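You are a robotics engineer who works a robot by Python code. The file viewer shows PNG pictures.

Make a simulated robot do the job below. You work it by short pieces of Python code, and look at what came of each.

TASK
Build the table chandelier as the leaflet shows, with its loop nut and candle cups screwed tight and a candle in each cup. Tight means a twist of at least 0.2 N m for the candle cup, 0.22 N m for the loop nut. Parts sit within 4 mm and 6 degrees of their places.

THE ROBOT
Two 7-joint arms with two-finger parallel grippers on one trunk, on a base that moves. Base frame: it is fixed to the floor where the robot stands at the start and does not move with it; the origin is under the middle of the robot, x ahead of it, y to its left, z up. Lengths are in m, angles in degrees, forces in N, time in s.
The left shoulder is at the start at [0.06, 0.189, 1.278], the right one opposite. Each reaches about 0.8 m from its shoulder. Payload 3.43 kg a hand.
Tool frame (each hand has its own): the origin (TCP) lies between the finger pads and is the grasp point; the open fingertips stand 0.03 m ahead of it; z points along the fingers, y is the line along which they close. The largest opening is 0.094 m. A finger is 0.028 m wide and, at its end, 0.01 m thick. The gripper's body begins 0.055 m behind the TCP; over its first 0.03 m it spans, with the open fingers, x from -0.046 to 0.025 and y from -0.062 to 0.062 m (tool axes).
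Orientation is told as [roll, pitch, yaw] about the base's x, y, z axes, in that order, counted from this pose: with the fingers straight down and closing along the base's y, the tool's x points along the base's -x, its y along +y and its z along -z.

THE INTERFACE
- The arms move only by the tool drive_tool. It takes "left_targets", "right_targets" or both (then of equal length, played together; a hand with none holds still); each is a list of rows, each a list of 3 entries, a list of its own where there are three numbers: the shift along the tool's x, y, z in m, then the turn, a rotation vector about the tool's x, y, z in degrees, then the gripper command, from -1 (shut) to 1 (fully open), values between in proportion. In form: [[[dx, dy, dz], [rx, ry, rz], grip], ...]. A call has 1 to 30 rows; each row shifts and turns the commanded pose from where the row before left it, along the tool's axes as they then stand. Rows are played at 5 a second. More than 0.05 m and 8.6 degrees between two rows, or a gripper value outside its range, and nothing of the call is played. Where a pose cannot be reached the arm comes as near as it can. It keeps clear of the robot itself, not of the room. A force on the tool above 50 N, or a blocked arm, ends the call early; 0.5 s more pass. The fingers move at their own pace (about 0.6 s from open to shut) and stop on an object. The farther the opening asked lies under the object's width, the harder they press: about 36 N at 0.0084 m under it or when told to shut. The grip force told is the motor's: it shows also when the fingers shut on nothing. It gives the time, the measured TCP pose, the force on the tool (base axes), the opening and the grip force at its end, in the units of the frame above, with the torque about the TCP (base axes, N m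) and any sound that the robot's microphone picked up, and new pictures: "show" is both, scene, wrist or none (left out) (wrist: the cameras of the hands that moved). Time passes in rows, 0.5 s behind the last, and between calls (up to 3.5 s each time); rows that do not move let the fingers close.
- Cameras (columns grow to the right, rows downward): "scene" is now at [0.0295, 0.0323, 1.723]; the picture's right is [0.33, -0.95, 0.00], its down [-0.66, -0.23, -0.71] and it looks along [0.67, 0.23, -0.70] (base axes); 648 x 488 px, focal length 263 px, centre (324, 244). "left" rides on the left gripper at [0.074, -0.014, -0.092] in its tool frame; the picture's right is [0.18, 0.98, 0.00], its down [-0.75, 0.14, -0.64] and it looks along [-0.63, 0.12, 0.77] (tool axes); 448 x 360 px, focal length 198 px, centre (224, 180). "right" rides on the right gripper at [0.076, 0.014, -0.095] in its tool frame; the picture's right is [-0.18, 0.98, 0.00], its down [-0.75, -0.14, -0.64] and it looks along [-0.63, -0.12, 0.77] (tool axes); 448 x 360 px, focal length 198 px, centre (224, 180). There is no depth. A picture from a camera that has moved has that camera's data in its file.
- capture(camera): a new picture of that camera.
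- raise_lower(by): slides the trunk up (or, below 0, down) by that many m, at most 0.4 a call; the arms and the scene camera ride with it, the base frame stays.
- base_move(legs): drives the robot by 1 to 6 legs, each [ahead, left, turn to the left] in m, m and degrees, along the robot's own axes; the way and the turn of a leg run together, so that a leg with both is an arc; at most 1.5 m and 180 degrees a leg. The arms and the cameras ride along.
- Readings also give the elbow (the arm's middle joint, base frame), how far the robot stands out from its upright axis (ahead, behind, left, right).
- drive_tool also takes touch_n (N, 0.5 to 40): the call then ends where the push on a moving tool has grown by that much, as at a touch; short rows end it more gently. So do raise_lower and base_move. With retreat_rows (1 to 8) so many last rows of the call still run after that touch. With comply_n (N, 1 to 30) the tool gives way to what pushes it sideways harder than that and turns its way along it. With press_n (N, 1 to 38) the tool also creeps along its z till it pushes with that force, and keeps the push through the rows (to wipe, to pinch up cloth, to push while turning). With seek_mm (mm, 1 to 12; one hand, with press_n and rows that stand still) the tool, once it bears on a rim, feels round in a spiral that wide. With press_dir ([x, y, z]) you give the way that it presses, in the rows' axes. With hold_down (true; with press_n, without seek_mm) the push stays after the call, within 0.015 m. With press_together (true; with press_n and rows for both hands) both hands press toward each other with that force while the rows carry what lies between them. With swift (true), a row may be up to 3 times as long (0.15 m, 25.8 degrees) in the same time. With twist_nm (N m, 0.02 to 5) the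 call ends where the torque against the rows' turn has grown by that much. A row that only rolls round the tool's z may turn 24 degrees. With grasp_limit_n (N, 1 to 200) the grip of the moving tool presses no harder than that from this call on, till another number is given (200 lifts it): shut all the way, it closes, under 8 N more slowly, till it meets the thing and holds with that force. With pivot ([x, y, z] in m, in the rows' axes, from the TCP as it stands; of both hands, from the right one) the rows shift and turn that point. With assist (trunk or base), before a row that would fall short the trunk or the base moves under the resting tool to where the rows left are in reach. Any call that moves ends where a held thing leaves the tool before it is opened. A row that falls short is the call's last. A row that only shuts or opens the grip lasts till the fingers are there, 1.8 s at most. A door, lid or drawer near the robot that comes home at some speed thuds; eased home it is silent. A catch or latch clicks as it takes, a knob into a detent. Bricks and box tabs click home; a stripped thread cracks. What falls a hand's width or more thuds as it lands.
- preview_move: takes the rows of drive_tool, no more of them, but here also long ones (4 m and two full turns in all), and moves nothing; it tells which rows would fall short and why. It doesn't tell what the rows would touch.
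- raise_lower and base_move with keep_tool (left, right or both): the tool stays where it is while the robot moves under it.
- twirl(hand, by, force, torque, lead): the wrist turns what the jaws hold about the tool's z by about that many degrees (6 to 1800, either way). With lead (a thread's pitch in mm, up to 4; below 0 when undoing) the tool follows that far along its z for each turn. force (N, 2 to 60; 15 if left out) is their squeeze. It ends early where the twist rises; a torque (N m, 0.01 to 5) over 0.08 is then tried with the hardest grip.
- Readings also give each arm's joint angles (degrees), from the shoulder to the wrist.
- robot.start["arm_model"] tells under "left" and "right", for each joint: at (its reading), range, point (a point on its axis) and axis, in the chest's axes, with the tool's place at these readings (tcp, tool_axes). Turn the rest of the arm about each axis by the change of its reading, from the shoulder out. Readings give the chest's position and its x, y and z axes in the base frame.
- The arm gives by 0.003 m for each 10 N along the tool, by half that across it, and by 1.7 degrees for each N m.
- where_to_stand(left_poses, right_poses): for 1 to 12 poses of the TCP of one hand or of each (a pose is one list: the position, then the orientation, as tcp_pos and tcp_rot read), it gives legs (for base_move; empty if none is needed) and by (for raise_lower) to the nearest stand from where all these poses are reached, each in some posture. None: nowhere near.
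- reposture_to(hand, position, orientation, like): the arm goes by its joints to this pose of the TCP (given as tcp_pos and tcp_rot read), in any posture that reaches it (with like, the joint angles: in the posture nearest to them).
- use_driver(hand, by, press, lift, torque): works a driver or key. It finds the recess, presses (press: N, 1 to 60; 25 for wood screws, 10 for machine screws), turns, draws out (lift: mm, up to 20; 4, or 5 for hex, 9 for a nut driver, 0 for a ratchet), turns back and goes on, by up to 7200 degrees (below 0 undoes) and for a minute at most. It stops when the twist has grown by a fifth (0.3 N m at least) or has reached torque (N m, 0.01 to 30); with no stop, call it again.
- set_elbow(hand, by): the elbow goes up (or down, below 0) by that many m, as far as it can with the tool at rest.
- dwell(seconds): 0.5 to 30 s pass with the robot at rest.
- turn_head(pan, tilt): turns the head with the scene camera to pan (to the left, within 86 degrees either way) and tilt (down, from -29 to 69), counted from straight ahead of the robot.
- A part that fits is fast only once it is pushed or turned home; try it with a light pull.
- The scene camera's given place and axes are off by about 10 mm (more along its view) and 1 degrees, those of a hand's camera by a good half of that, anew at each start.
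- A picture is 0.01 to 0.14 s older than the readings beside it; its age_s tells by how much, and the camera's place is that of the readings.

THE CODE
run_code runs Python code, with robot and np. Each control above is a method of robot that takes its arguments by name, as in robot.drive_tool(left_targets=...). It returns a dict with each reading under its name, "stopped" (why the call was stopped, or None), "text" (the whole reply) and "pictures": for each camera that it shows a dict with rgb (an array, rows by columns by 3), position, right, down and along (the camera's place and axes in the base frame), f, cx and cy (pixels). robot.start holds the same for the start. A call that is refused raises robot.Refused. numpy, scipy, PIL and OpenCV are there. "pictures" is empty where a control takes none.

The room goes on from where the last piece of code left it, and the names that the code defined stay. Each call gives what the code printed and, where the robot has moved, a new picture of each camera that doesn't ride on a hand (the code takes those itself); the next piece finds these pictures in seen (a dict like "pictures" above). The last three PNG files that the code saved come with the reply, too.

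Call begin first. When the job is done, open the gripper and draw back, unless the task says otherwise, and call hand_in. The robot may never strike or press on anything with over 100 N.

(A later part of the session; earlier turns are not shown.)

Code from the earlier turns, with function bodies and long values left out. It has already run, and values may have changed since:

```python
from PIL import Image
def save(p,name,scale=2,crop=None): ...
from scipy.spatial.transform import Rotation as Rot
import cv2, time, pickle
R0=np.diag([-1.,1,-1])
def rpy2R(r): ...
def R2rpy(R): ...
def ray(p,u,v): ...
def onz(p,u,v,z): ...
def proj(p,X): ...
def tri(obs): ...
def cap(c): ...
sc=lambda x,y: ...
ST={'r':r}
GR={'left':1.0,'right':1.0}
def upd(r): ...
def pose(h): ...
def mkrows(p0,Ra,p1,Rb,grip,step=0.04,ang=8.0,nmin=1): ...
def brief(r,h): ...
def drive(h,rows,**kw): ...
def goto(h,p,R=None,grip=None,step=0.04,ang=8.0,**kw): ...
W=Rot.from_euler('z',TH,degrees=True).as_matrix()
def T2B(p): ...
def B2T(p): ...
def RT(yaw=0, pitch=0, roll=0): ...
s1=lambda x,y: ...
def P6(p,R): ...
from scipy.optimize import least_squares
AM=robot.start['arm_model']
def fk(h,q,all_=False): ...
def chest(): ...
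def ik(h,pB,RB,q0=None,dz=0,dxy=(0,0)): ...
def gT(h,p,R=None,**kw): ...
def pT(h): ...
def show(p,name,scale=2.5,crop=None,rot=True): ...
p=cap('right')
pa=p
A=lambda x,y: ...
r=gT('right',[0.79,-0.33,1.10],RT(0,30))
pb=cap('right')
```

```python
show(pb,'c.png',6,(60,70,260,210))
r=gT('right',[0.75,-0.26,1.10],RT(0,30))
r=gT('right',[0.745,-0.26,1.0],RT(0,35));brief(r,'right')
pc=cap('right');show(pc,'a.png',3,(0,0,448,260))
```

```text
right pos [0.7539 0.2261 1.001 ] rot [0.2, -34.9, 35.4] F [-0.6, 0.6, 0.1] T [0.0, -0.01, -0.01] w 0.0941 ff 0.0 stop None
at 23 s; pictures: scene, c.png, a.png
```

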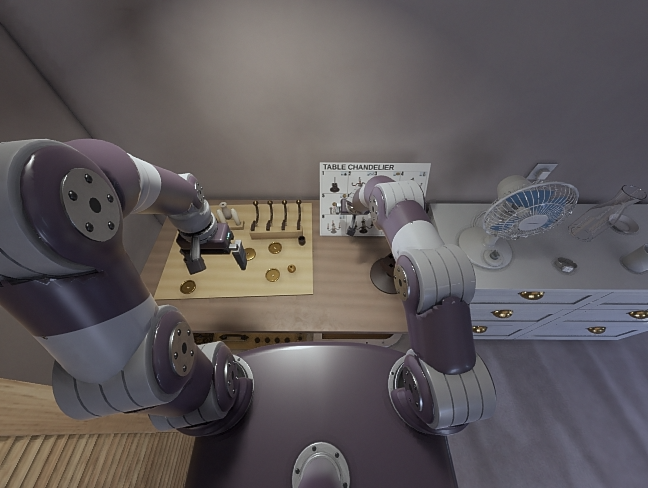

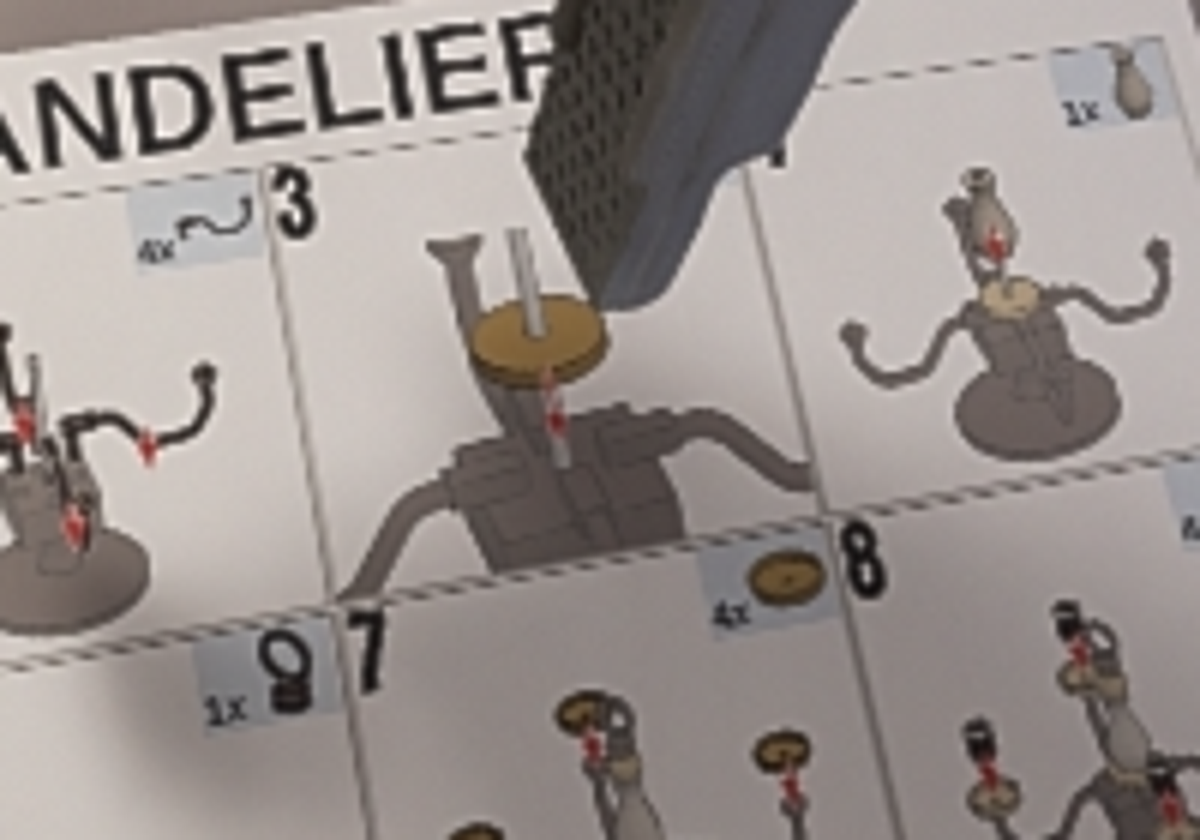

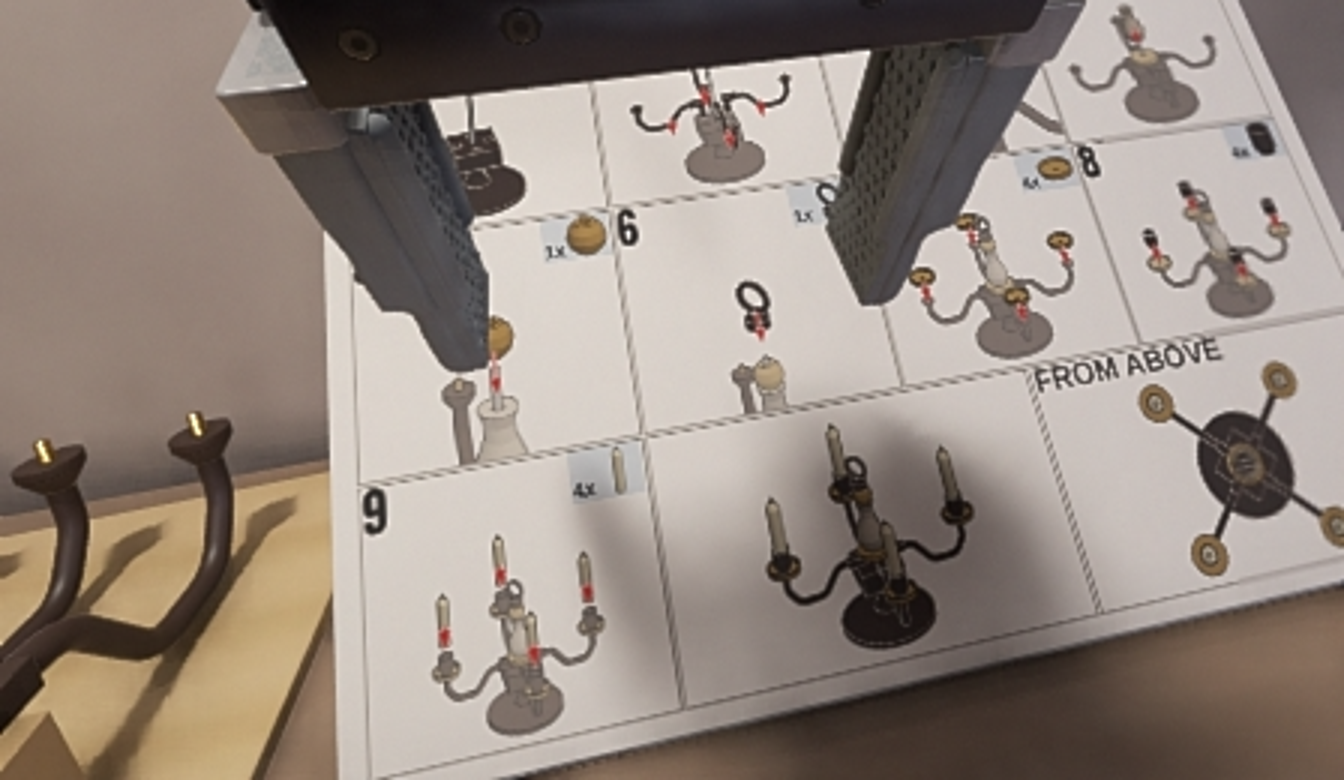

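```python
DB={'left':[],'right':[]}
def snap(h,tag=''):
    rr=robot.capture(camera=h);p=rr['pictures'][h]
    p=dict(p);p['tag']=tag;p['h']=h;p['tcp'],p['R']=pose(h)
    DB[h].append(p);return p
r=gT('right',[0.70,-0.26,1.15],RT(0,30))
r=gT('right',[0.52,-0.39,1.15],RT(0,0));brief(r,'right')
p=snap('right','hubtop');show(p,'a.png',3,(0,0,448,260))
r=gT('left',[0.6,0.15,1.12],RT(0,0));brief(r,'left')
p=snap('left','tray');show(p,'b.png',3,(0,0,448,260))
r=gT('left',[0.72,0.22,1.10],RT(0,20));brief(r,'left')
p=snap('left','tray2');show(p,'c.png',3,(0,0,448,260))
```

```text
right pos [ 0.6515 -0.0077  1.1505] rot [0.6, 0.1, 36.1] F [0.0, 0.3, 0.0] T [0.03, 0.0, -0.01] w 0.0941 ff 0.0 stop None
left pos [0.4001 0.4707 1.1203] rot [0.0, 0.2, 36.0] F [0.3, 0.2, 0.5] T [0.0, 0.01, 0.0] w 0.0937 ff 0.1 stop None
left pos [0.4518 0.6035 1.0985] rot [-0.2, -20.2, 36.0] F [0.4, -0.2, 0.4] T [-0.02, -0.06, 0.0] w 0.0937 ff 0.0 stop None
at 29 s; pictures: scene, a.png, b.png, c.png
```

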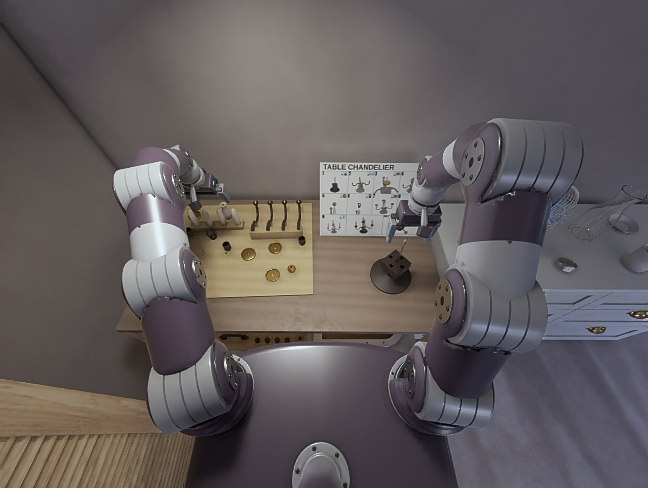

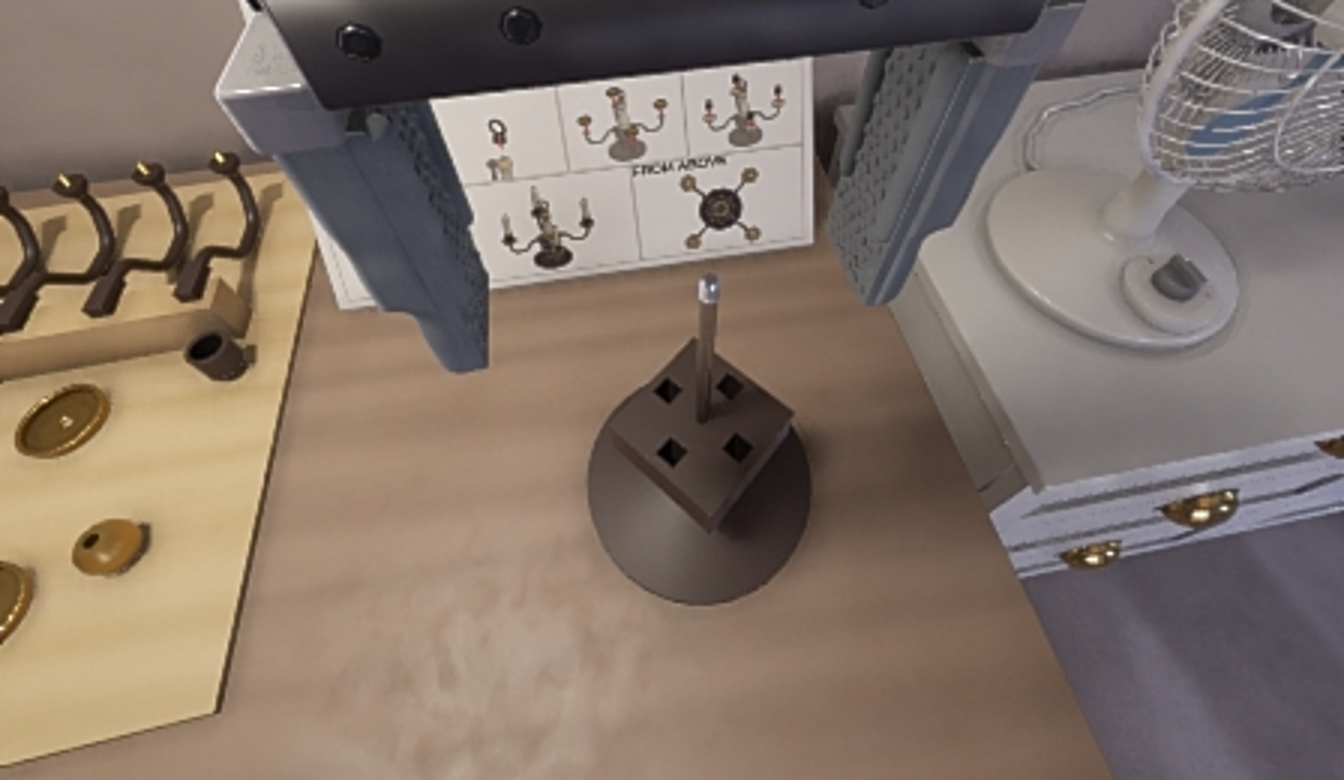

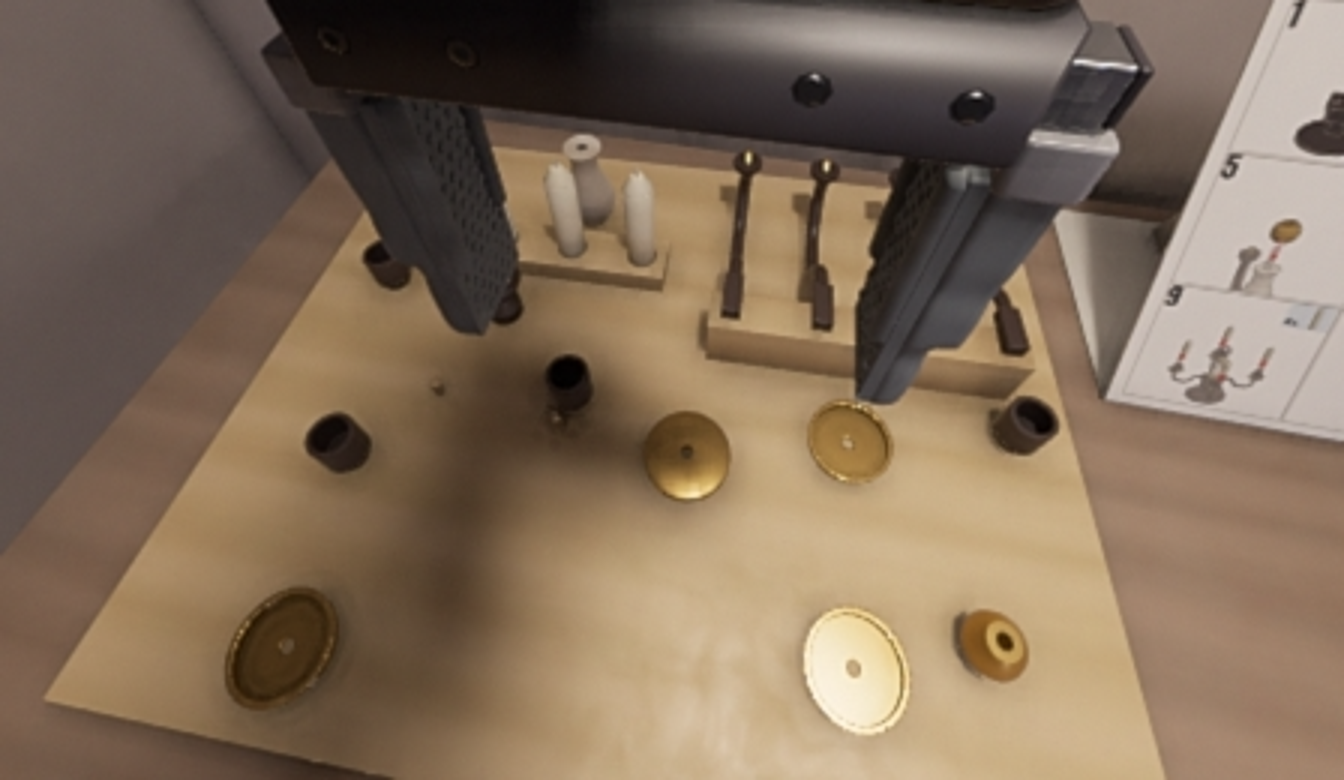

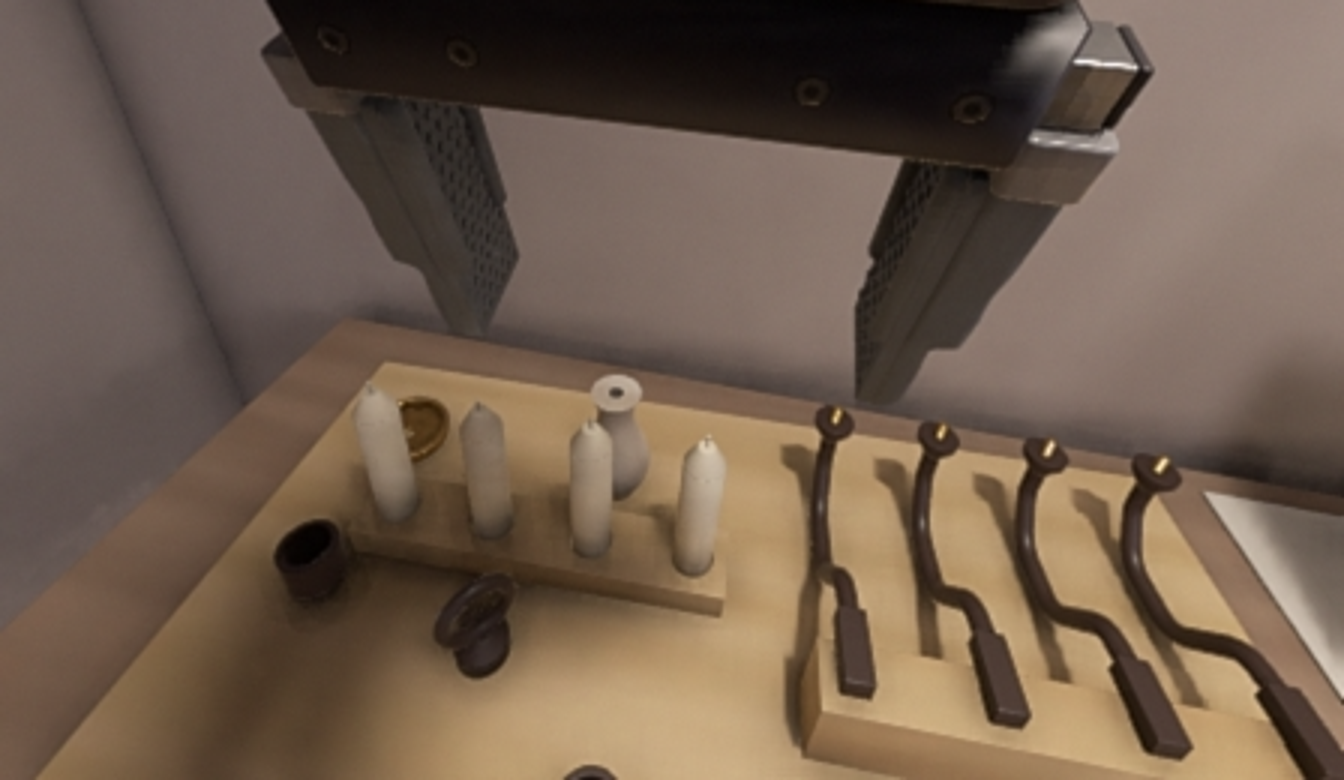

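```python
def spin(R,a): return R@Rot.from_euler('z',a,degrees=True).as_matrix()
def settle(h,n=1): return drive(h,[[[0,0,0],[0,0,0],GR[h]]]*n)
r=gT('left',[0.55,0.15,1.15],RT(0,0))
views=[([0.68,-0.30,1.15],RT(0,25)),([0.68,-0.30,1.15],spin(RT(0,30),50)),([0.68,-0.30,1.16],spin(RT(0,40),100)),([0.70,-0.32,1.14],spin(RT(0,30),0)),([0.68,-0.30,1.15],spin(RT(0,30),-50)),([0.68,-0.30,1.16],spin(RT(0,40),-100)),([0.68,-0.3,1.13],RT(0,0)),([0.70,-0.22,1.12],RT(-30,45)),([0.72,-0.42,1.16],RT(25,30)),([0.70,-0.30,1.14],RT(0,15,20))]
for p_,R_ in views: print(ik('right',T2B(p_),R_))
CAL={'right':[],'left':[]}
for p_,R_ in views:
    r=gT('right',p_,R_); r=settle('right',2)
    if r['stopped']: print(r['text']);break
    CAL['right'].append(snap('right','cal'))
def mosaic(ps,name,cols=4,scale=0.8):
    ims=[cv2.resize(p['rgb'][::-1,::-1],None,fx=scale,fy=scale) for p in ps]
    while len(ims)%cols: ims.append(np.zeros_like(ims[0]))
    Image.fromarray(np.vstack([np.hstack(ims[i:i+cols]) for i in range(0,len(ims),cols)])).save(name)
mosaic(CAL['right'],'a.png')
```

```text
(array([-5., 36.,  9., 87., -5., 23., 10.]), 0.0)
(array([ -5.,  32.,  16.,  88., -10.,  15.,  64.]), 0.0)
(array([ -5.,  33.,   7., 102.,  61.,  -4.,  44.]), 0.0)
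(array([-2., 38., 10., 86., -5., 16.,  6.]), 0.0)
(array([ -5.,  35.,  10.,  91., -10.,  14., -35.]), 0.0)
(array([ -5.,  19.,  35.,  83., -51.,   5., -44.]), 0.0)
(array([ -4.,  59., -12.,  76.,  -0.,  54.,   4.]), 15.1)
(array([-24.,  33.,  43.,  56., -66.,  39., 104.]), 0.0)
(array([ 14.,  45.,   8.,  72.,  32.,  36., -62.]), 0.0)
(array([  3.,  49.,   4.,  71.,  30.,  46., -25.]), 0.0)
at 59 s; pictures: scene, a.png
```

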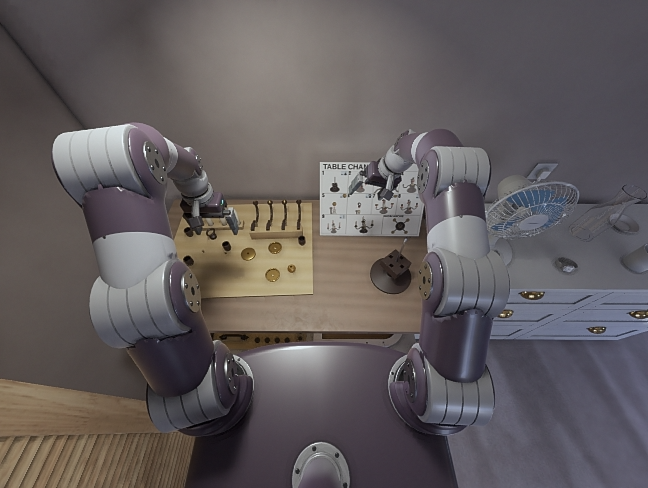

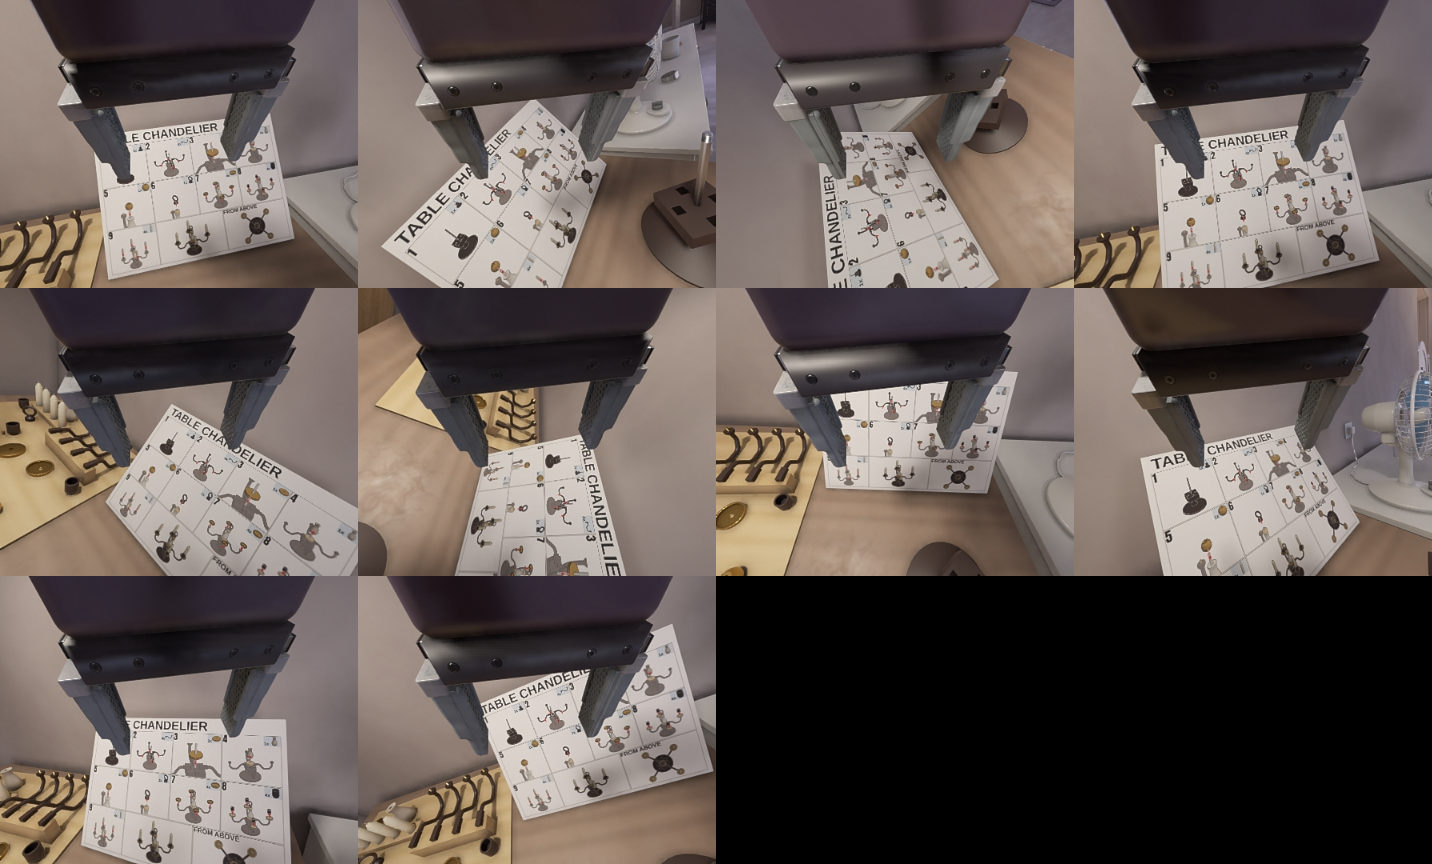

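```python
r=gT('right',[0.62,-0.36,1.2],RT(0,10))
r=gT('right',[0.45,-0.48,1.2],RT(0,0));brief(r,'right')
views=[([0.66,-0.2,1.15],RT(-20,25)),([0.66,-0.22,1.15],spin(RT(-20,30),40)),([0.67,-0.24,1.16],spin(RT(-20,40),85)),([0.70,-0.26,1.14],spin(RT(-15,35),-15)),([0.67,-0.25,1.15],spin(RT(-20,30),-65)),([0.67,-0.25,1.16],spin(RT(-20,40),-115)),([0.65,-0.2,1.13],RT(-20,5)),([0.70,-0.15,1.12],RT(-40,45)),([0.70,-0.26,1.15],RT(0,35)),([0.68,-0.2,1.14],RT(-20,15,-20))]
for p_,R_ in views: print(ik('left',T2B(p_),R_))
for p_,R_ in views:
    r=gT('left',p_,R_); r=settle('left',2)
    if r['stopped']: print(r['text']);break
    CAL['left'].append(snap('left','cal'))
mosaic(CAL['left'],'a.png')
```

```text
right pos [ 0.6483 -0.1251  1.1975] rot [0.3, -0.1, 36.4] F [0.2, 0.6, 0.4] T [0.01, -0.03, 0.0] w 0.0941 ff 0.1 stop None
(array([-25.,  42.,   9.,  76.,  -5.,  28.,   9.]), 0.0)
(array([-28.,  41.,  10.,  78., -10.,  21., -24.]), 0.0)
(array([-30.,  38.,  14.,  79., -36.,  11., -42.]), 0.0)
(array([-31.,  49.,  12.,  62., -22.,  25.,  48.]), 0.0)
(array([-30.,  44.,  11.,  69., -11.,  26.,  84.]), 0.0)
(array([-31.,  25.,  47.,  51., -22.,  19., 144.]), 0.0)
(array([-25.,  61., -12.,  70.,  -0.,  54.,   5.]), 8.6)
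(array([-12.,  23.,  64.,  39.,  59.,  23., -78.]), 0.0)
(array([-34.,  52.,  10.,  57., -33.,  36.,  57.]), 0.0)
(array([-17.,  56.,   2.,  59.,  27.,  52., -21.]), 0.0)
at 90 s; pictures: scene, a.png
```

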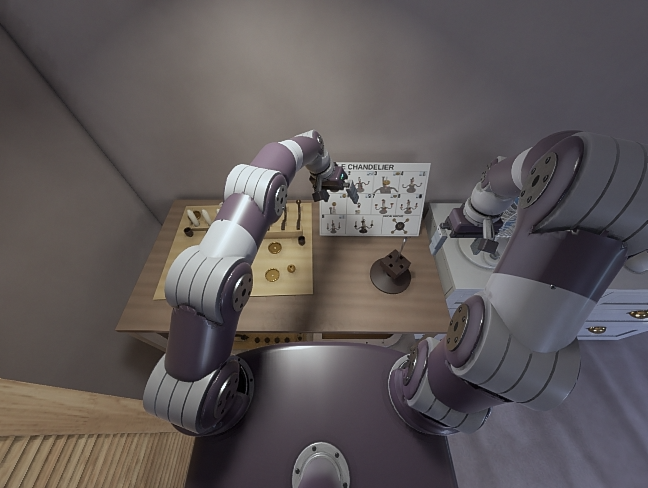

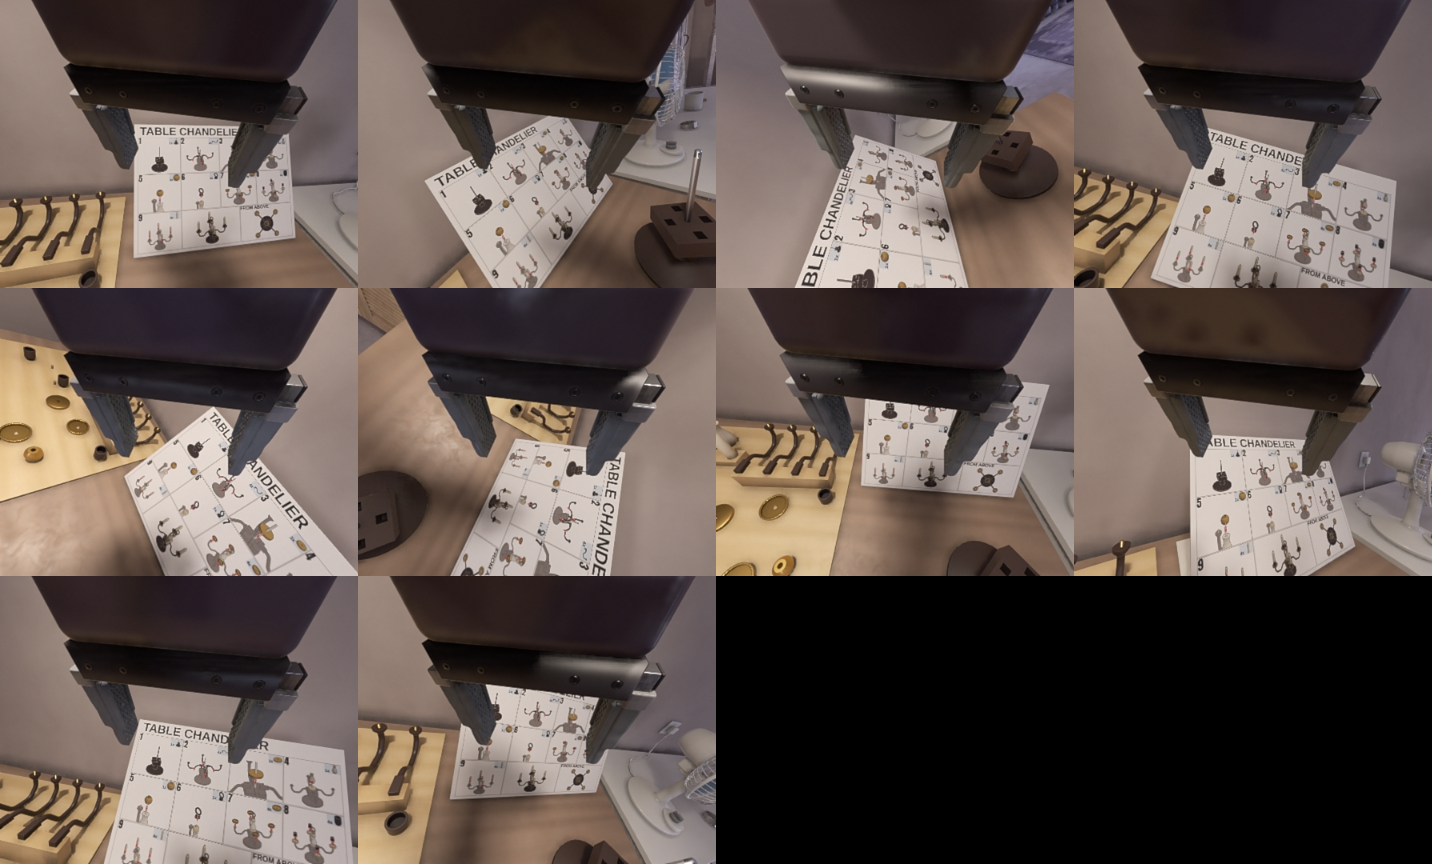

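```python
CP={'left':np.zeros(8),'right':np.zeros(8)}  # dt(3, m), dr(3, rad), df, k1
def camfix(p,cp=None):
    if cp is None: cp=CP[p['h']]
    C=np.stack([p['right'],p['down'],p['along']],1).astype(float)
    U,_,Vt=np.linalg.svd(C);C=U@Vt
    return np.array(p['position'])+C@cp[:3],C@Rot.from_rotvec(cp[3:6]).as_matrix(),p['f']*(1+cp[6]),cp[7]
def projB(p,X,cp=None):
    o,C,f,k=camfix(p,cp);d=(np.asarray(X,float)-o)@C
    x=d[...,:2]/d[...,2:3];x=x*(1+k*(x**2).sum(-1,keepdims=True))
    return x*f+np.array([p['cx']-0.5,p['cy']-0.5])   # pixel-index coords
def plane_pts(pl,xy):
    O=T2B([0.885,-0.125,1.095]);
    B=W@np.array([[0,-1,0],[-np.sin(0.46),0,-np.cos(0.46)],[-np.cos(0.46),0,np.sin(0.46)]]).T
    B=B@Rot.from_rotvec([pl[1],pl[2],0]).as_matrix()
    return O+B[:,2]*pl[0]+xy[...,0:1]*B[:,0]+xy[...,1:2]*B[:,1]
def handmask(h):
    st=np.stack([p['rgb'].mean(2) for p in CAL[h]])
    m=np.ones((360,448),np.uint8)
    # polygons in the rotated x3 view
    if h=='right': poly=[(200,-300),(205,100),(370,320),(440,385),(500,380),(500,260),(440,110),(860,65),(820,230),(860,315),(900,310),(975,215),(1100,0),(1100,-300)]
    else: poly=[(250,-300),(250,70),(390,270),(455,345),(495,340),(530,255),(495,115),(890,165),(845,320),(850,410),(900,410),(965,355),(1130,180),(1165,60),(1165,-300)]
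    pts=np.array([(448-x/3,260-y/3) for x,y in poly]).round().astype(np.int32)
    cv2.fillPoly(m,[pts],0);m[255:]=0
    return m
HM={h:handmask(h) for h in CAL}
gx,gy=np.meshgrid(np.arange(-20,430),np.arange(-20,310))
G=np.stack([gx,gy],-1)/1000.
def rect(p,pl):
    uv=projB(p,plane_pts(pl,G)).astype(np.float32)
    g=p['rgb'].astype(np.float32).mean(2)
    im=cv2.remap(g,uv[...,0],uv[...,1],cv2.INTER_CUBIC)
    m=cv2.remap(HM[p['h']],uv[...,0],uv[...,1],cv2.INTER_NEAREST)
    return cv2.GaussianBlur(im,(0,0),1.0),m
ALL=CAL['right']+CAL['left']
pl=np.zeros(3)
def match(pl,ref,refm,srch,hs=13):
    cs=cv2.goodFeaturesToTrack(cv2.GaussianBlur(ref,(0,0),2),90,0.02,16,mask=(cv2.erode(refm,np.ones((2*hs+1,)*2,np.uint8))*((gx>12)&(gx<392)&(gy>10)&(gy<275))).astype(np.uint8),blockSize=11)[:,0].astype(int)
    obs=[]
    for i,p in enumerate(ALL):
        im,m=rect(p,pl)
        for j,(x,y) in enumerate(cs):
            t=ref[y-hs:y+hs+1,x-hs:x+hs+1]
            x0,y0=max(0,x-hs-srch),max(0,y-hs-srch)
            w=im[y0:y+hs+srch+1,x0:x+hs+srch+1]
            c=cv2.matchTemplate(w,t,cv2.TM_CCOEFF_NORMED);_,mx,_,(a,b)=cv2.minMaxLoc(c)
            if mx<0.8 or a in(0,c.shape[1]-1) or b in(0,c.shape[0]-1):continue
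            X,Y=x0+a+hs,y0+b+hs
            if m[Y-hs:Y+hs+1,X-hs:X+hs+1].min()==0:continue
            dx=0.5*(c[b,a-1]-c[b,a+1])/(c[b,a-1]-2*c[b,a]+c[b,a+1]);dy=0.5*(c[b-1,a]-c[b+1,a])/(c[b-1,a]-2*c[b,a]+c[b+1,a])
            obs.append((i,j,*projB(p,plane_pts(pl,np.array([X+dx-20,Y+dy-20])/1000.))))
    return cs,np.array(obs)
def ba(pl,cs,obs,free=(0,1,2,3,4,5)):
    nf=len(free);free=list(free)
    x0=np.r_[CP['right'][free],CP['left'][free],pl,((cs-20)/1000.).ravel()]
    def un(x):
        a=CP['right'].copy();b=CP['left'].copy();a[free]=x[:nf];b[free]=x[nf:2*nf]
        return {'right':a,'left':b},x[2*nf:2*nf+3],x[2*nf+3:].reshape(-1,2)
    def f(x):
        cp,pl_,xy=un(x);X=plane_pts(pl_,xy);res=np.zeros((len(obs),2))
        for i,p in enumerate(ALL):
            k=obs[:,0]==i
            if k.any():res[k]=projB(p,X[obs[k,1].astype(int)],cp[p['h']])-obs[k,2:]
        return np.r_[res.ravel(),(x[2*nf+3:]-x0[2*nf+3:])*1.0]
    s=least_squares(f,x0,loss='soft_l1',f_scale=0.5,x_scale=0.001,max_nfev=25)
    res=s.fun[:2*len(obs)].reshape(-1,2)
    return un(s.x),res
t0=time.time()
ref,refm=rect(ALL[3],pl)
cs,obs=match(pl,ref,refm,20);print(len(cs),np.bincount(obs[:,0].astype(int)))
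(cp,pl,xy),res=ba(pl,cs,obs);CP.update(cp)
print(CP,pl,np.median(np.linalg.norm(res,axis=1)),time.time()-t0)
rs=[rect(p,pl) for p in ALL]
st=np.stack([np.where(m>0,im/np.percentile(im[m>0],80),np.nan) for im,m in rs]);ref=np.nan_to_num(np.nanmedian(st,0)).astype(np.float32)*200
Image.fromarray(ref.clip(0,255).astype(np.uint8)).resize((1350,990),Image.BICUBIC).save('a.png')
```

```text
87 [79 65 58 87 61 51 49 71 78 68 66 69 73 64 56 52 44 60 57 56]
{'left': array([-0.0016,  0.0008, -0.0161, -0.    ,  0.0049,  0.0015,  0.    ,  0.    ]), 'right': array([-0.0007, -0.0069, -0.0117,  0.0041,  0.0036,  0.0028,  0.    ,  0.    ])} [-0.0247  0.0614 -0.0172] 0.5965138506953482 23.651414394378662
at 90 s; pictures: a.png
```

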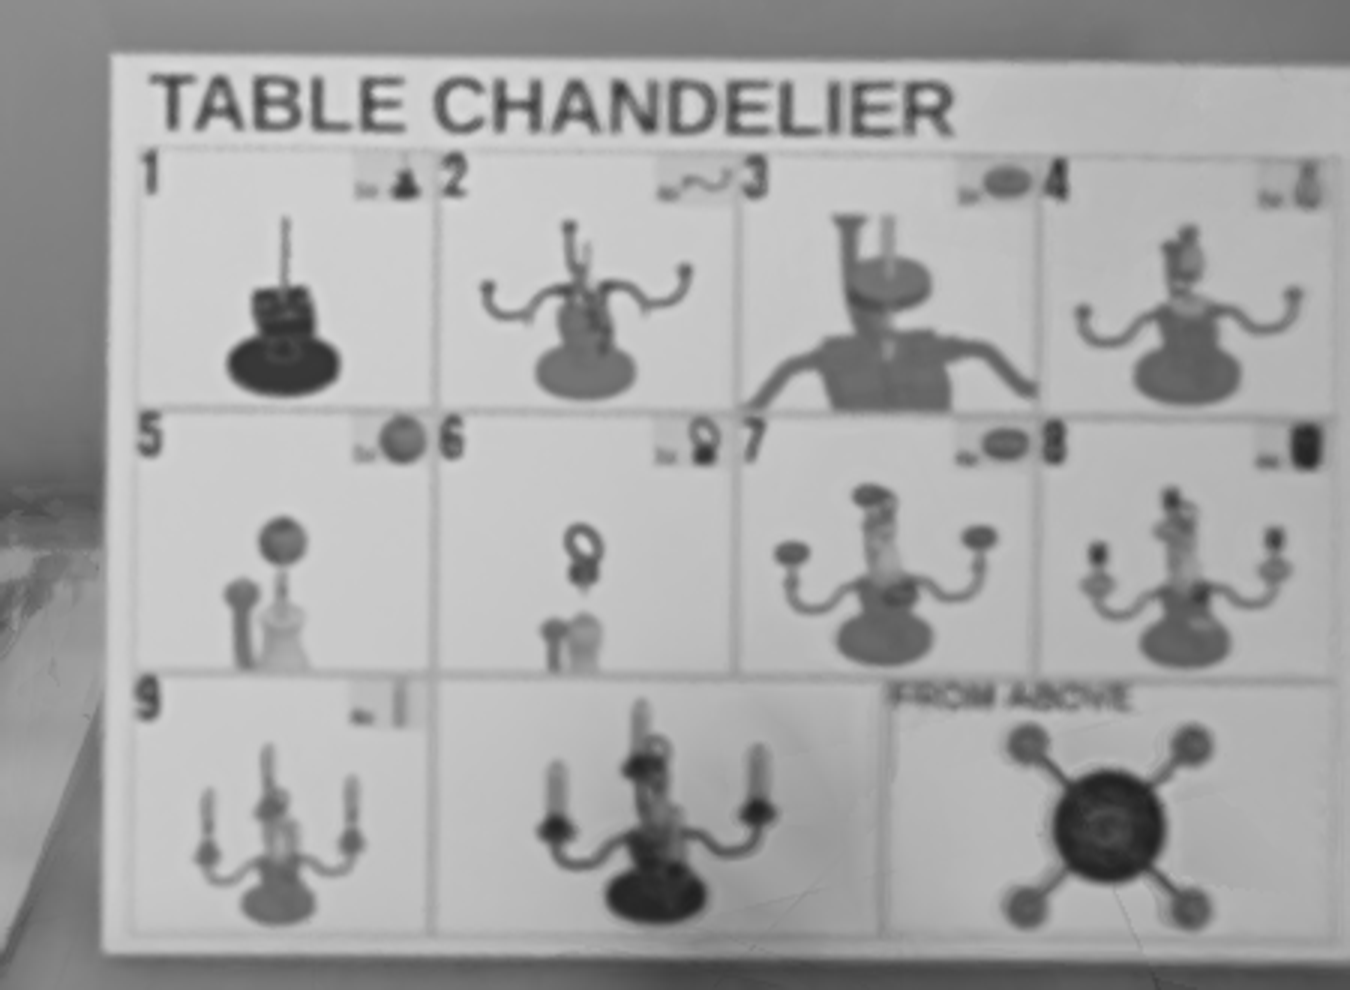

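```python
refm=np.ones_like(refm)
for it in range(2):
    cs,obs=match(pl,ref,refm,6)
    (cp,pl,xy),res=ba(pl,cs,obs,range(8));CP.update(cp)
    print(CP,pl,np.median(np.linalg.norm(res,axis=1)))
    rs=[rect(p,pl) for p in ALL]
    st=np.stack([np.where(m>0,im/np.percentile(im[m>0],80),np.nan) for im,m in rs]);ref=np.nan_to_num(np.nanmedian(st,0)).astype(np.float32)*200
for i in range(len(ALL)):
    k=obs[:,0]==i;print(i,k.sum(),res[k].mean(0).round(2),res[k].std(0).round(2))
```

```text
{'left': array([-0.0022, -0.0008, -0.0117, -0.0042,  0.0067,  0.0012, -0.0126, -0.0047]), 'right': array([-0.0004, -0.0056, -0.0164,  0.0082,  0.0027,  0.0022,  0.0143,  0.0058])} [-0.0257  0.0655 -0.0182] 0.5175807934681592
{'left': array([-0.0022, -0.0007, -0.0116, -0.0041,  0.0068,  0.0011, -0.0128, -0.0046]), 'right': array([-0.0005, -0.0055, -0.0165,  0.0083,  0.0029,  0.0023,  0.0146,  0.006 ])} [-0.0257  0.0654 -0.0182] 0.5165891048540269
0 71 [ 0.78 -0.18] [0.13 0.11]
1 74 [-0.11  0.11] [0.17 0.2 ]
2 72 [ 0.05 -0.71] [0.1  0.22]
3 73 [ 0.96 -0.2 ] [0.12 0.08]
4 72 [-0.04  0.04] [0.13 0.1 ]
5 52 [-0.4   0.27] [0.16 0.25]
6 44 [0.14 0.86] [0.12 0.09]
7 70 [ 0.02 -0.11] [0.17 0.09]
8 76 [-0.74  0.33] [0.2 0.2]
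9 67 [-0.29  0.01] [0.22 0.15]
10 65 [0.04 0.04] [0.12 0.11]
11 70 [ 0.06 -0.28] [0.09 0.16]
12 76 [-0.11  0.99] [0.11 0.21]
13 69 [-0.72 -0.16] [0.16 0.11]
14 53 [0.55 0.11] [0.15 0.13]
15 51 [ 0.95 -0.36] [0.2  0.22]
16 38 [-0.16 -0.06] [0.15 0.14]
17 69 [-0.48 -0.03] [0.17 0.15]
18 60 [0.21 0.17] [0.16 0.4 ]
19 53 [ 0.08 -0.13] [0.07 0.1 ]
at 90 s; pictures: none, as the robot has not moved
```

```python
for h in CAL:
    a=np.array([p['R'].T@(p['position']-p['tcp']) for p in CAL[h]]);print(h,a.mean(0),a.std(0))
    a=np.array([p['R'].T@p['along'] for p in CAL[h]]);print(h,a.mean(0),a.std(0))
from scipy.sparse import lil_matrix
def ba2(pl,cs,obs,free,sp=0.0005,sr=np.radians(0.12)):
    nf=len(free);free=list(free);N=len(ALL)
    x0=np.r_[CP['right'][free],CP['left'][free],pl,np.zeros(6*N),((cs-20)/1000.).ravel()]
    o=2*nf+3
    def un(x):
        a=np.zeros(8);b=np.zeros(8);a[free]=x[:nf];b[free]=x[nf:2*nf]
        return {'right':a,'left':b},x[2*nf:o],x[o:o+6*N].reshape(N,6),x[o+6*N:].reshape(-1,2)
    def f(x):
        cp,pl_,e,xy=un(x);X=plane_pts(pl_,xy);res=np.zeros((len(obs),2))
        for i,p in enumerate(ALL):
            k=obs[:,0]==i;q=dict(p);Re=Rot.from_rotvec(e[i,3:]).as_matrix()
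            q['position']=p['tcp']+Re@(p['position']-p['tcp'])+e[i,:3]
            for n in('right','down','along'):q[n]=Re@p[n]
            res[k]=projB(q,X[obs[k,1].astype(int)],cp[p['h']])-obs[k,2:]
        return np.r_[res.ravel()/0.15,(e[:,:3]/sp).ravel(),(e[:,3:]/sr).ravel(),(x[o+6*N:]-x0[o+6*N:])*10]
    s=least_squares(f,x0,x_scale=0.001,max_nfev=8)
    cov=np.linalg.inv(s.jac.T@s.jac)
    return un(s.x),s.fun[:2*len(obs)].reshape(-1,2)*0.15,np.sqrt(np.diag(cov))[:2*nf]
for free in (range(8),range(6)):
    (cp,pl2,e,xy),res2,sd=ba2(pl,cs,obs,free)
    print(cp,pl2,res2.std(0),'\nsd',sd,'\ne',e[:,:3].std(0)*1000,np.degrees(e[:,3:].std(0)))
```

```text
right [ 0.0771  0.0142 -0.0955] [0.0011 0.0011 0.0007]
right [-0.631  -0.1193  0.7666] [0.0007 0.0008 0.0005]
left [ 0.0743 -0.0134 -0.0921] [0.001  0.0011 0.0007]
left [-0.6314  0.1178  0.7665] [0.0006 0.0011 0.0005]
{'right': array([-0.    , -0.006 , -0.0119,  0.0059,  0.0019,  0.0039,  0.0011,  0.    ]), 'left': array([-0.0016,  0.0008, -0.0172, -0.0015,  0.0048,  0.0032,  0.0013, -0.0001])} [-0.0242  0.0627 -0.0161] [0.0556 0.0987] 
sd [0.0003 0.0004 0.0008 0.0009 0.0012 0.0015 0.0012 0.0007 0.0003 0.0004 0.0009 0.0009 0.0013 0.0015 0.0013 0.0007] 
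e [0.5177 0.6474 0.4808] [0.0642 0.057  0.0524]
{'right': array([-0.    , -0.0059, -0.0116,  0.006 ,  0.0018,  0.0041,  0.    ,  0.    ]), 'left': array([-0.0016,  0.0009, -0.0168, -0.0014,  0.0047,  0.0034,  0.    ,  0.    ])} [-0.0243  0.0627 -0.0161] [0.0556 0.099 ] 
sd [0.0003 0.0004 0.0007 0.0009 0.0012 0.0015 0.0003 0.0004 0.0008 0.0009 0.0013 0.0015] 
e [0.5183 0.6521 0.487 ] [0.0658 0.056  0.0472]
at 90 s; pictures: none, as the robot has not moved
```

```python
CP.update(cp);pl=pl2
r=gT('left',[0.6,0.0,1.15],RT(0,20))
def rel(h,r):
    p=r['pictures'][h];R=rpy2R(r[h+'_tcp_rot']);return R.T@(p['position']-np.array(r[h+'_tcp_pos']))
for i in range(4):
    r=drive('left',[[[0,0,0],[0,0,0],1]],show='wrist');p=cap('left')
    print(r['clock'],B2T(r['left_tcp_pos']),r['left_tcp_rot'],rel('left',r),B2T(r['pictures']['left']['position']),B2T(p['position']))
for i in range(8):
    r=drive('left',[[[0,0.005*(-1)**i,0],[0,0,0],1]],show='wrist');p=cap('left')
    print(r['clock'],B2T(r['left_tcp_pos']),r['left_tcp_rot'],rel('left',r),B2T(r['pictures']['left']['position']),B2T(p['position']))
```

```text
91.9 [0.6004 0.0012 1.1511] [0.0, -19.8, 35.8] [ 0.0742 -0.0139 -0.0923] [ 0.4993 -0.0123  1.2128] [ 0.4993 -0.0123  1.2128]
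92.2 [0.6006 0.0012 1.1509] [0.1, -19.8, 35.8] [ 0.0741 -0.0137 -0.0924] [ 0.4996 -0.0123  1.2127] [ 0.4996 -0.0123  1.2127]
92.5 [0.6005 0.0013 1.1509] [0.1, -19.8, 35.8] [ 0.0741 -0.0138 -0.0924] [ 0.4994 -0.0123  1.2127] [ 0.4994 -0.0123  1.2127]
92.8 [0.6005 0.0013 1.1509] [0.1, -19.8, 35.8] [ 0.0741 -0.0138 -0.0924] [ 0.4994 -0.0123  1.2127] [ 0.4994 -0.0123  1.2127]
94.1 [0.5999 0.0059 1.1515] [0.1, -19.8, 35.8] [ 0.0728 -0.0141 -0.091 ] [ 0.5006 -0.0081  1.2124] [ 0.5006 -0.0081  1.2124]
94.7 [ 0.5994 -0.0001  1.1517] [0.1, -19.8, 35.8] [ 0.0737 -0.013  -0.0922] [ 0.4988 -0.0128  1.2135] [ 0.4988 -0.0128  1.2135]
95.3 [0.5988 0.005  1.1505] [0.0, -19.8, 35.8] [ 0.0742 -0.0138 -0.0922] [ 0.4977 -0.0084  1.2121] [ 0.4977 -0.0084  1.2121]
95.9 [ 0.5992 -0.0004  1.151 ] [0.1, -19.8, 35.8] [ 0.0746 -0.0129 -0.0925] [ 0.4976 -0.0131  1.2127] [ 0.4976 -0.0131  1.2127]
96.4 [0.5975 0.0051 1.1494] [0.0, -19.8, 35.8] [ 0.0735 -0.0133 -0.094 ] [ 0.4965 -0.0079  1.2129] [ 0.4965 -0.0079  1.2129]
96.9 [0.6001 0.0006 1.1502] [0.1, -19.8, 35.8] [ 0.0745 -0.0143 -0.0926] [ 0.4986 -0.0136  1.2121] [ 0.4986 -0.0136  1.2121]
97.3 [0.6    0.0051 1.1514] [0.0, -19.8, 35.8] [ 0.0758 -0.0139 -0.092 ] [ 0.4975 -0.0084  1.2123] [ 0.4975 -0.0084  1.2123]
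97.8 [ 0.5992 -0.0009  1.1507] [0.1, -19.8, 35.8] [ 0.0748 -0.0133 -0.0929] [ 0.4974 -0.014   1.2127] [ 0.4974 -0.014   1.2127]
at 98 s; pictures: scene
```

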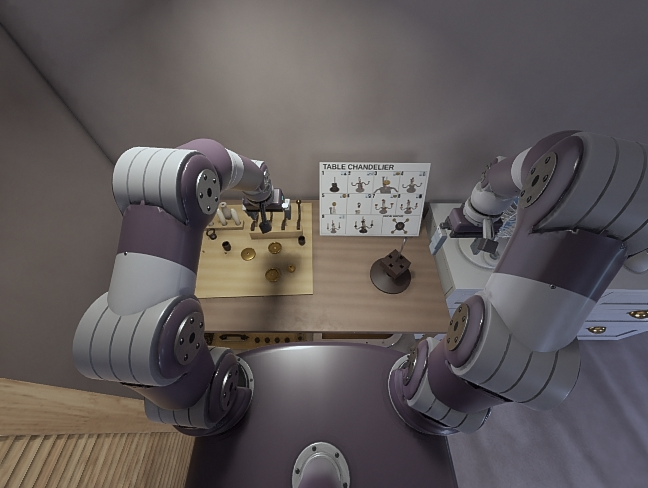

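```python
from PIL import ImageDraw
MNT={'left':np.array([0.0742,-0.0137,-0.0923]),'right':np.array([0.0764,0.0142,-0.0952])}
EST={}   # fused TCP estimate in table frame: pos,R(table frame),var
def readT(h,r=None):
    r=r or ST['r'];return B2T(r[h+'_tcp_pos']),W.T@rpy2R(r[h+'_tcp_rot'])
def reset(h):
    p,R=readT(h);EST[h]=dict(p=p,R=R,v=0.5)
for h in('left','right'):reset(h)
def RR(yaw=0,pitch=0,roll=0,sp=0): return spin(W.T@RT(yaw,pitch,roll),sp)
LAST={}
def run(h,rows,**kw):
    e=EST[h];p=e['p'].copy();R=e['R'].copy();path=0
    for d,rv,g in rows:
        p=p+R@np.array(d);R=R@Rot.from_rotvec(rv,degrees=True).as_matrix();path+=np.linalg.norm(d)+np.radians(np.linalg.norm(rv))*0.15
    r=drive(h,rows,show='wrist',**kw)
    m,Rm=readT(h,r);pic=r['pictures'][h]
    m=0.45*m+0.55*(B2T(pic['position'])-Rm@MNT[h])
    v=e['v']+min(1.0,(path*1000*0.01)**2)+0.01
    if r['stopped'] or any(k in kw for k in('press_n','comply_n','pivot')) or np.linalg.norm(m-p)>0.0025: v=100
    K=v/(v+0.22)
    EST[h]=dict(p=p+K*(m-p),R=Rm,v=(1-K)*v,cmd=p)
    LAST[h]=pic
    return r
def mv(h,p,R=None,grip=None,step=0.04,ang=8.0,hold=0,**kw):
    e=EST[h]
    if R is None:R=e['R']
    if grip is None:grip=GR[h]
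    rows=mkrows(e['p'],e['R'],np.array(p,float),R,grip,step,ang)+[[[0,0,0],[0,0,0],float(grip)]]*hold
    for i in range(0,len(rows),30):
        r=run(h,rows[i:i+30],**kw)
        if r['stopped']:print('STOP',r['stopped']);break
    return r
def dmv(h,d,**kw): return mv(h,EST[h]['p']+np.array(d),**kw)
def ypr(R):
    a=Rot.from_matrix(R@R0.T).as_euler('xyz',degrees=True);return np.array([a[2],-a[1],a[0]]).round(1)
def st(h):
    r=ST['r'];print(h,'p',EST[h]['p'],'ypr',ypr(EST[h]['R']),'F',B2T(r[h+'_contact_force']).round(1),'T',B2T(r[h+'_ft_torque']).round(2),'w',r[h+'_grip_width'],'ff',r[h+'_finger_force'],'q',r[h+'_joint angles'],r['stopped'] or '')
class Cam:
    def __init__(s,p,h,tcp=None,R=None):
        q=dict(p);q['h']=h
        if tcp is not None: q['position']=T2B(tcp+R@MNT[h])
        o,C,f,k=camfix(q)
        s.o=B2T(o);s.C=W.T@C@np.diag([-1,-1,1.]);s.f=f;s.c=np.array([223.5,179.5]);s.img=np.ascontiguousarray(p['rgb'][::-1,::-1]);s.h=h;s.tcp=tcp;s.R=R
    def proj(s,X):
        d=(np.asarray(X,float)-s.o)@s.C;return d[...,:2]/d[...,2:3]*s.f+s.c
    def ray(s,x,y):
        d=s.C@np.array([(x-s.c[0])/s.f,(y-s.c[1])/s.f,1]);return d/np.linalg.norm(d)
    def onz(s,x,y,z):
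        d=s.ray(x,y);return s.o+d*(z-s.o[2])/d[2]
V={}
def look(h,name=None,n=1):
    ps=[cap(h) for i in range(n)];p=dict(ps[-1])
    if n>1:p['rgb']=np.mean([q['rgb'] for q in ps],0).round().astype(np.uint8)
    c=Cam(p,h,EST[h]['p'].copy(),EST[h]['R'].copy())
    if name:V[name]=c
    return c
def tr(*obs):
    A=np.zeros((3,3));b=np.zeros(3)
    for c,x,y in obs:
        d=c.ray(x,y);M=np.eye(3)-np.outer(d,d);A+=M;b+=M@c.o
    X=np.linalg.solve(A,b)
    return X,[np.round(c.proj(X)-[x,y],1).tolist() for c,x,y in obs]
def zoom(c,box=(0,100,448,360),s=3,curves=(),pts=(),gam=1.0,tick=None):
    x0,y0,x1,y1=[int(round(b)) for b in box]
    a=(255*(c.img/255.)**gam).astype(np.uint8)
    im=Image.fromarray(a).crop((x0,y0,x1,y1)).resize((int((x1-x0)*s),int((y1-y0)*s)),Image.BICUBIC);d=ImageDraw.Draw(im)
    tick=tick or (20 if s<5 else 10)
    T=lambda q:((q[0]-x0+0.5)*s,(q[1]-y0+0.5)*s)
    for x in range(-(-x0//tick)*tick,x1,tick):
        X=T((x,0))[0];d.line([X,0,X,6],fill='cyan');d.text((X-8,7),str(x),fill='cyan')
    for y in range(-(-y0//tick)*tick,y1,tick):
        Y=T((0,y))[1];d.line([0,Y,6,Y],fill='cyan');d.text((8,Y-5),str(y),fill='cyan')
    cols=['lime','red','cyan','magenta','yellow']
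    for i,cv in enumerate(curves):
        for q in c.proj(cv):
            X,Y=T(q);d.rectangle([X-0.5,Y-0.5,X+0.5,Y+0.5],fill=cols[i%5])
    for P in pts:
        X,Y=T(c.proj(P));d.line([X-4,Y,X+4,Y],fill='red');d.line([X,Y-4,X,Y+4],fill='red')
    c.z=(x0,y0,s)
    return im
def Z(c,X,Y,z=None):
    x0,y0,s=z or c.z;return (c,X/s+x0-0.5,Y/s+y0-0.5)
def around(c,P,half=40,s=8,**kw):
    x,y=c.proj(P);return zoom(c,(x-half,y-half,x+half,y+half),s,**kw)
def tile(ims,name,cols=None):
    cols=cols or len(ims);w=max(i.width for i in ims);h=max(i.height for i in ims)
    M=Image.new('RGB',(w*cols,h*(-(-len(ims)//cols))))
    for k,i in enumerate(ims):M.paste(i,(w*(k%cols),h*(k//cols)))
    M.save(name)
def circ(c,r,n=40,R=np.eye(3)):
    t=np.linspace(0,2*np.pi,n,endpoint=False);return np.array(c)+np.stack([r*np.cos(t),r*np.sin(t),0*t],1)@R.T
def seg(*P,n=10): return np.vstack([np.linspace(a,b,n) for a,b in zip(P[:-1],P[1:])])
def ikT(h,p,R,**kw): return ik(h,T2B(p),W@R,**kw)
r=mv('left',[0.76,0.06,1.0],RR(0,25),hold=1);st('left');c=look('left','rack1',2);zoom(c).save('a.png')
r=mv('left',[0.76,-0.03,1.02],RR(0,25,0,-70),hold=1);st('left');c=look('left','rack2',2);zoom(c).save('b.png')
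```

```text
left p [0.7583 0.0591 0.9999] ypr [ 0.  25.2 -0.1] F [ 0.3 -0.7  0.3] T [ 0.03  0.   -0.04] w 0.0937 ff 0.0 q [2.2, 60.5, 25.9, 42.6, 2.3, 25.7, -3.9] 
left p [ 0.7626 -0.0291  1.0209] ypr [ 72.    8.2 -23.6] F [0.1 0.4 0.3] T [ 0.   -0.03 -0.01] w 0.0937 ff 0.1 q [-7.3, 60.4, 24.1, 40.9, -6.1, 29.9, 82.2]
at 102 s; pictures: scene, a.png, b.png
```

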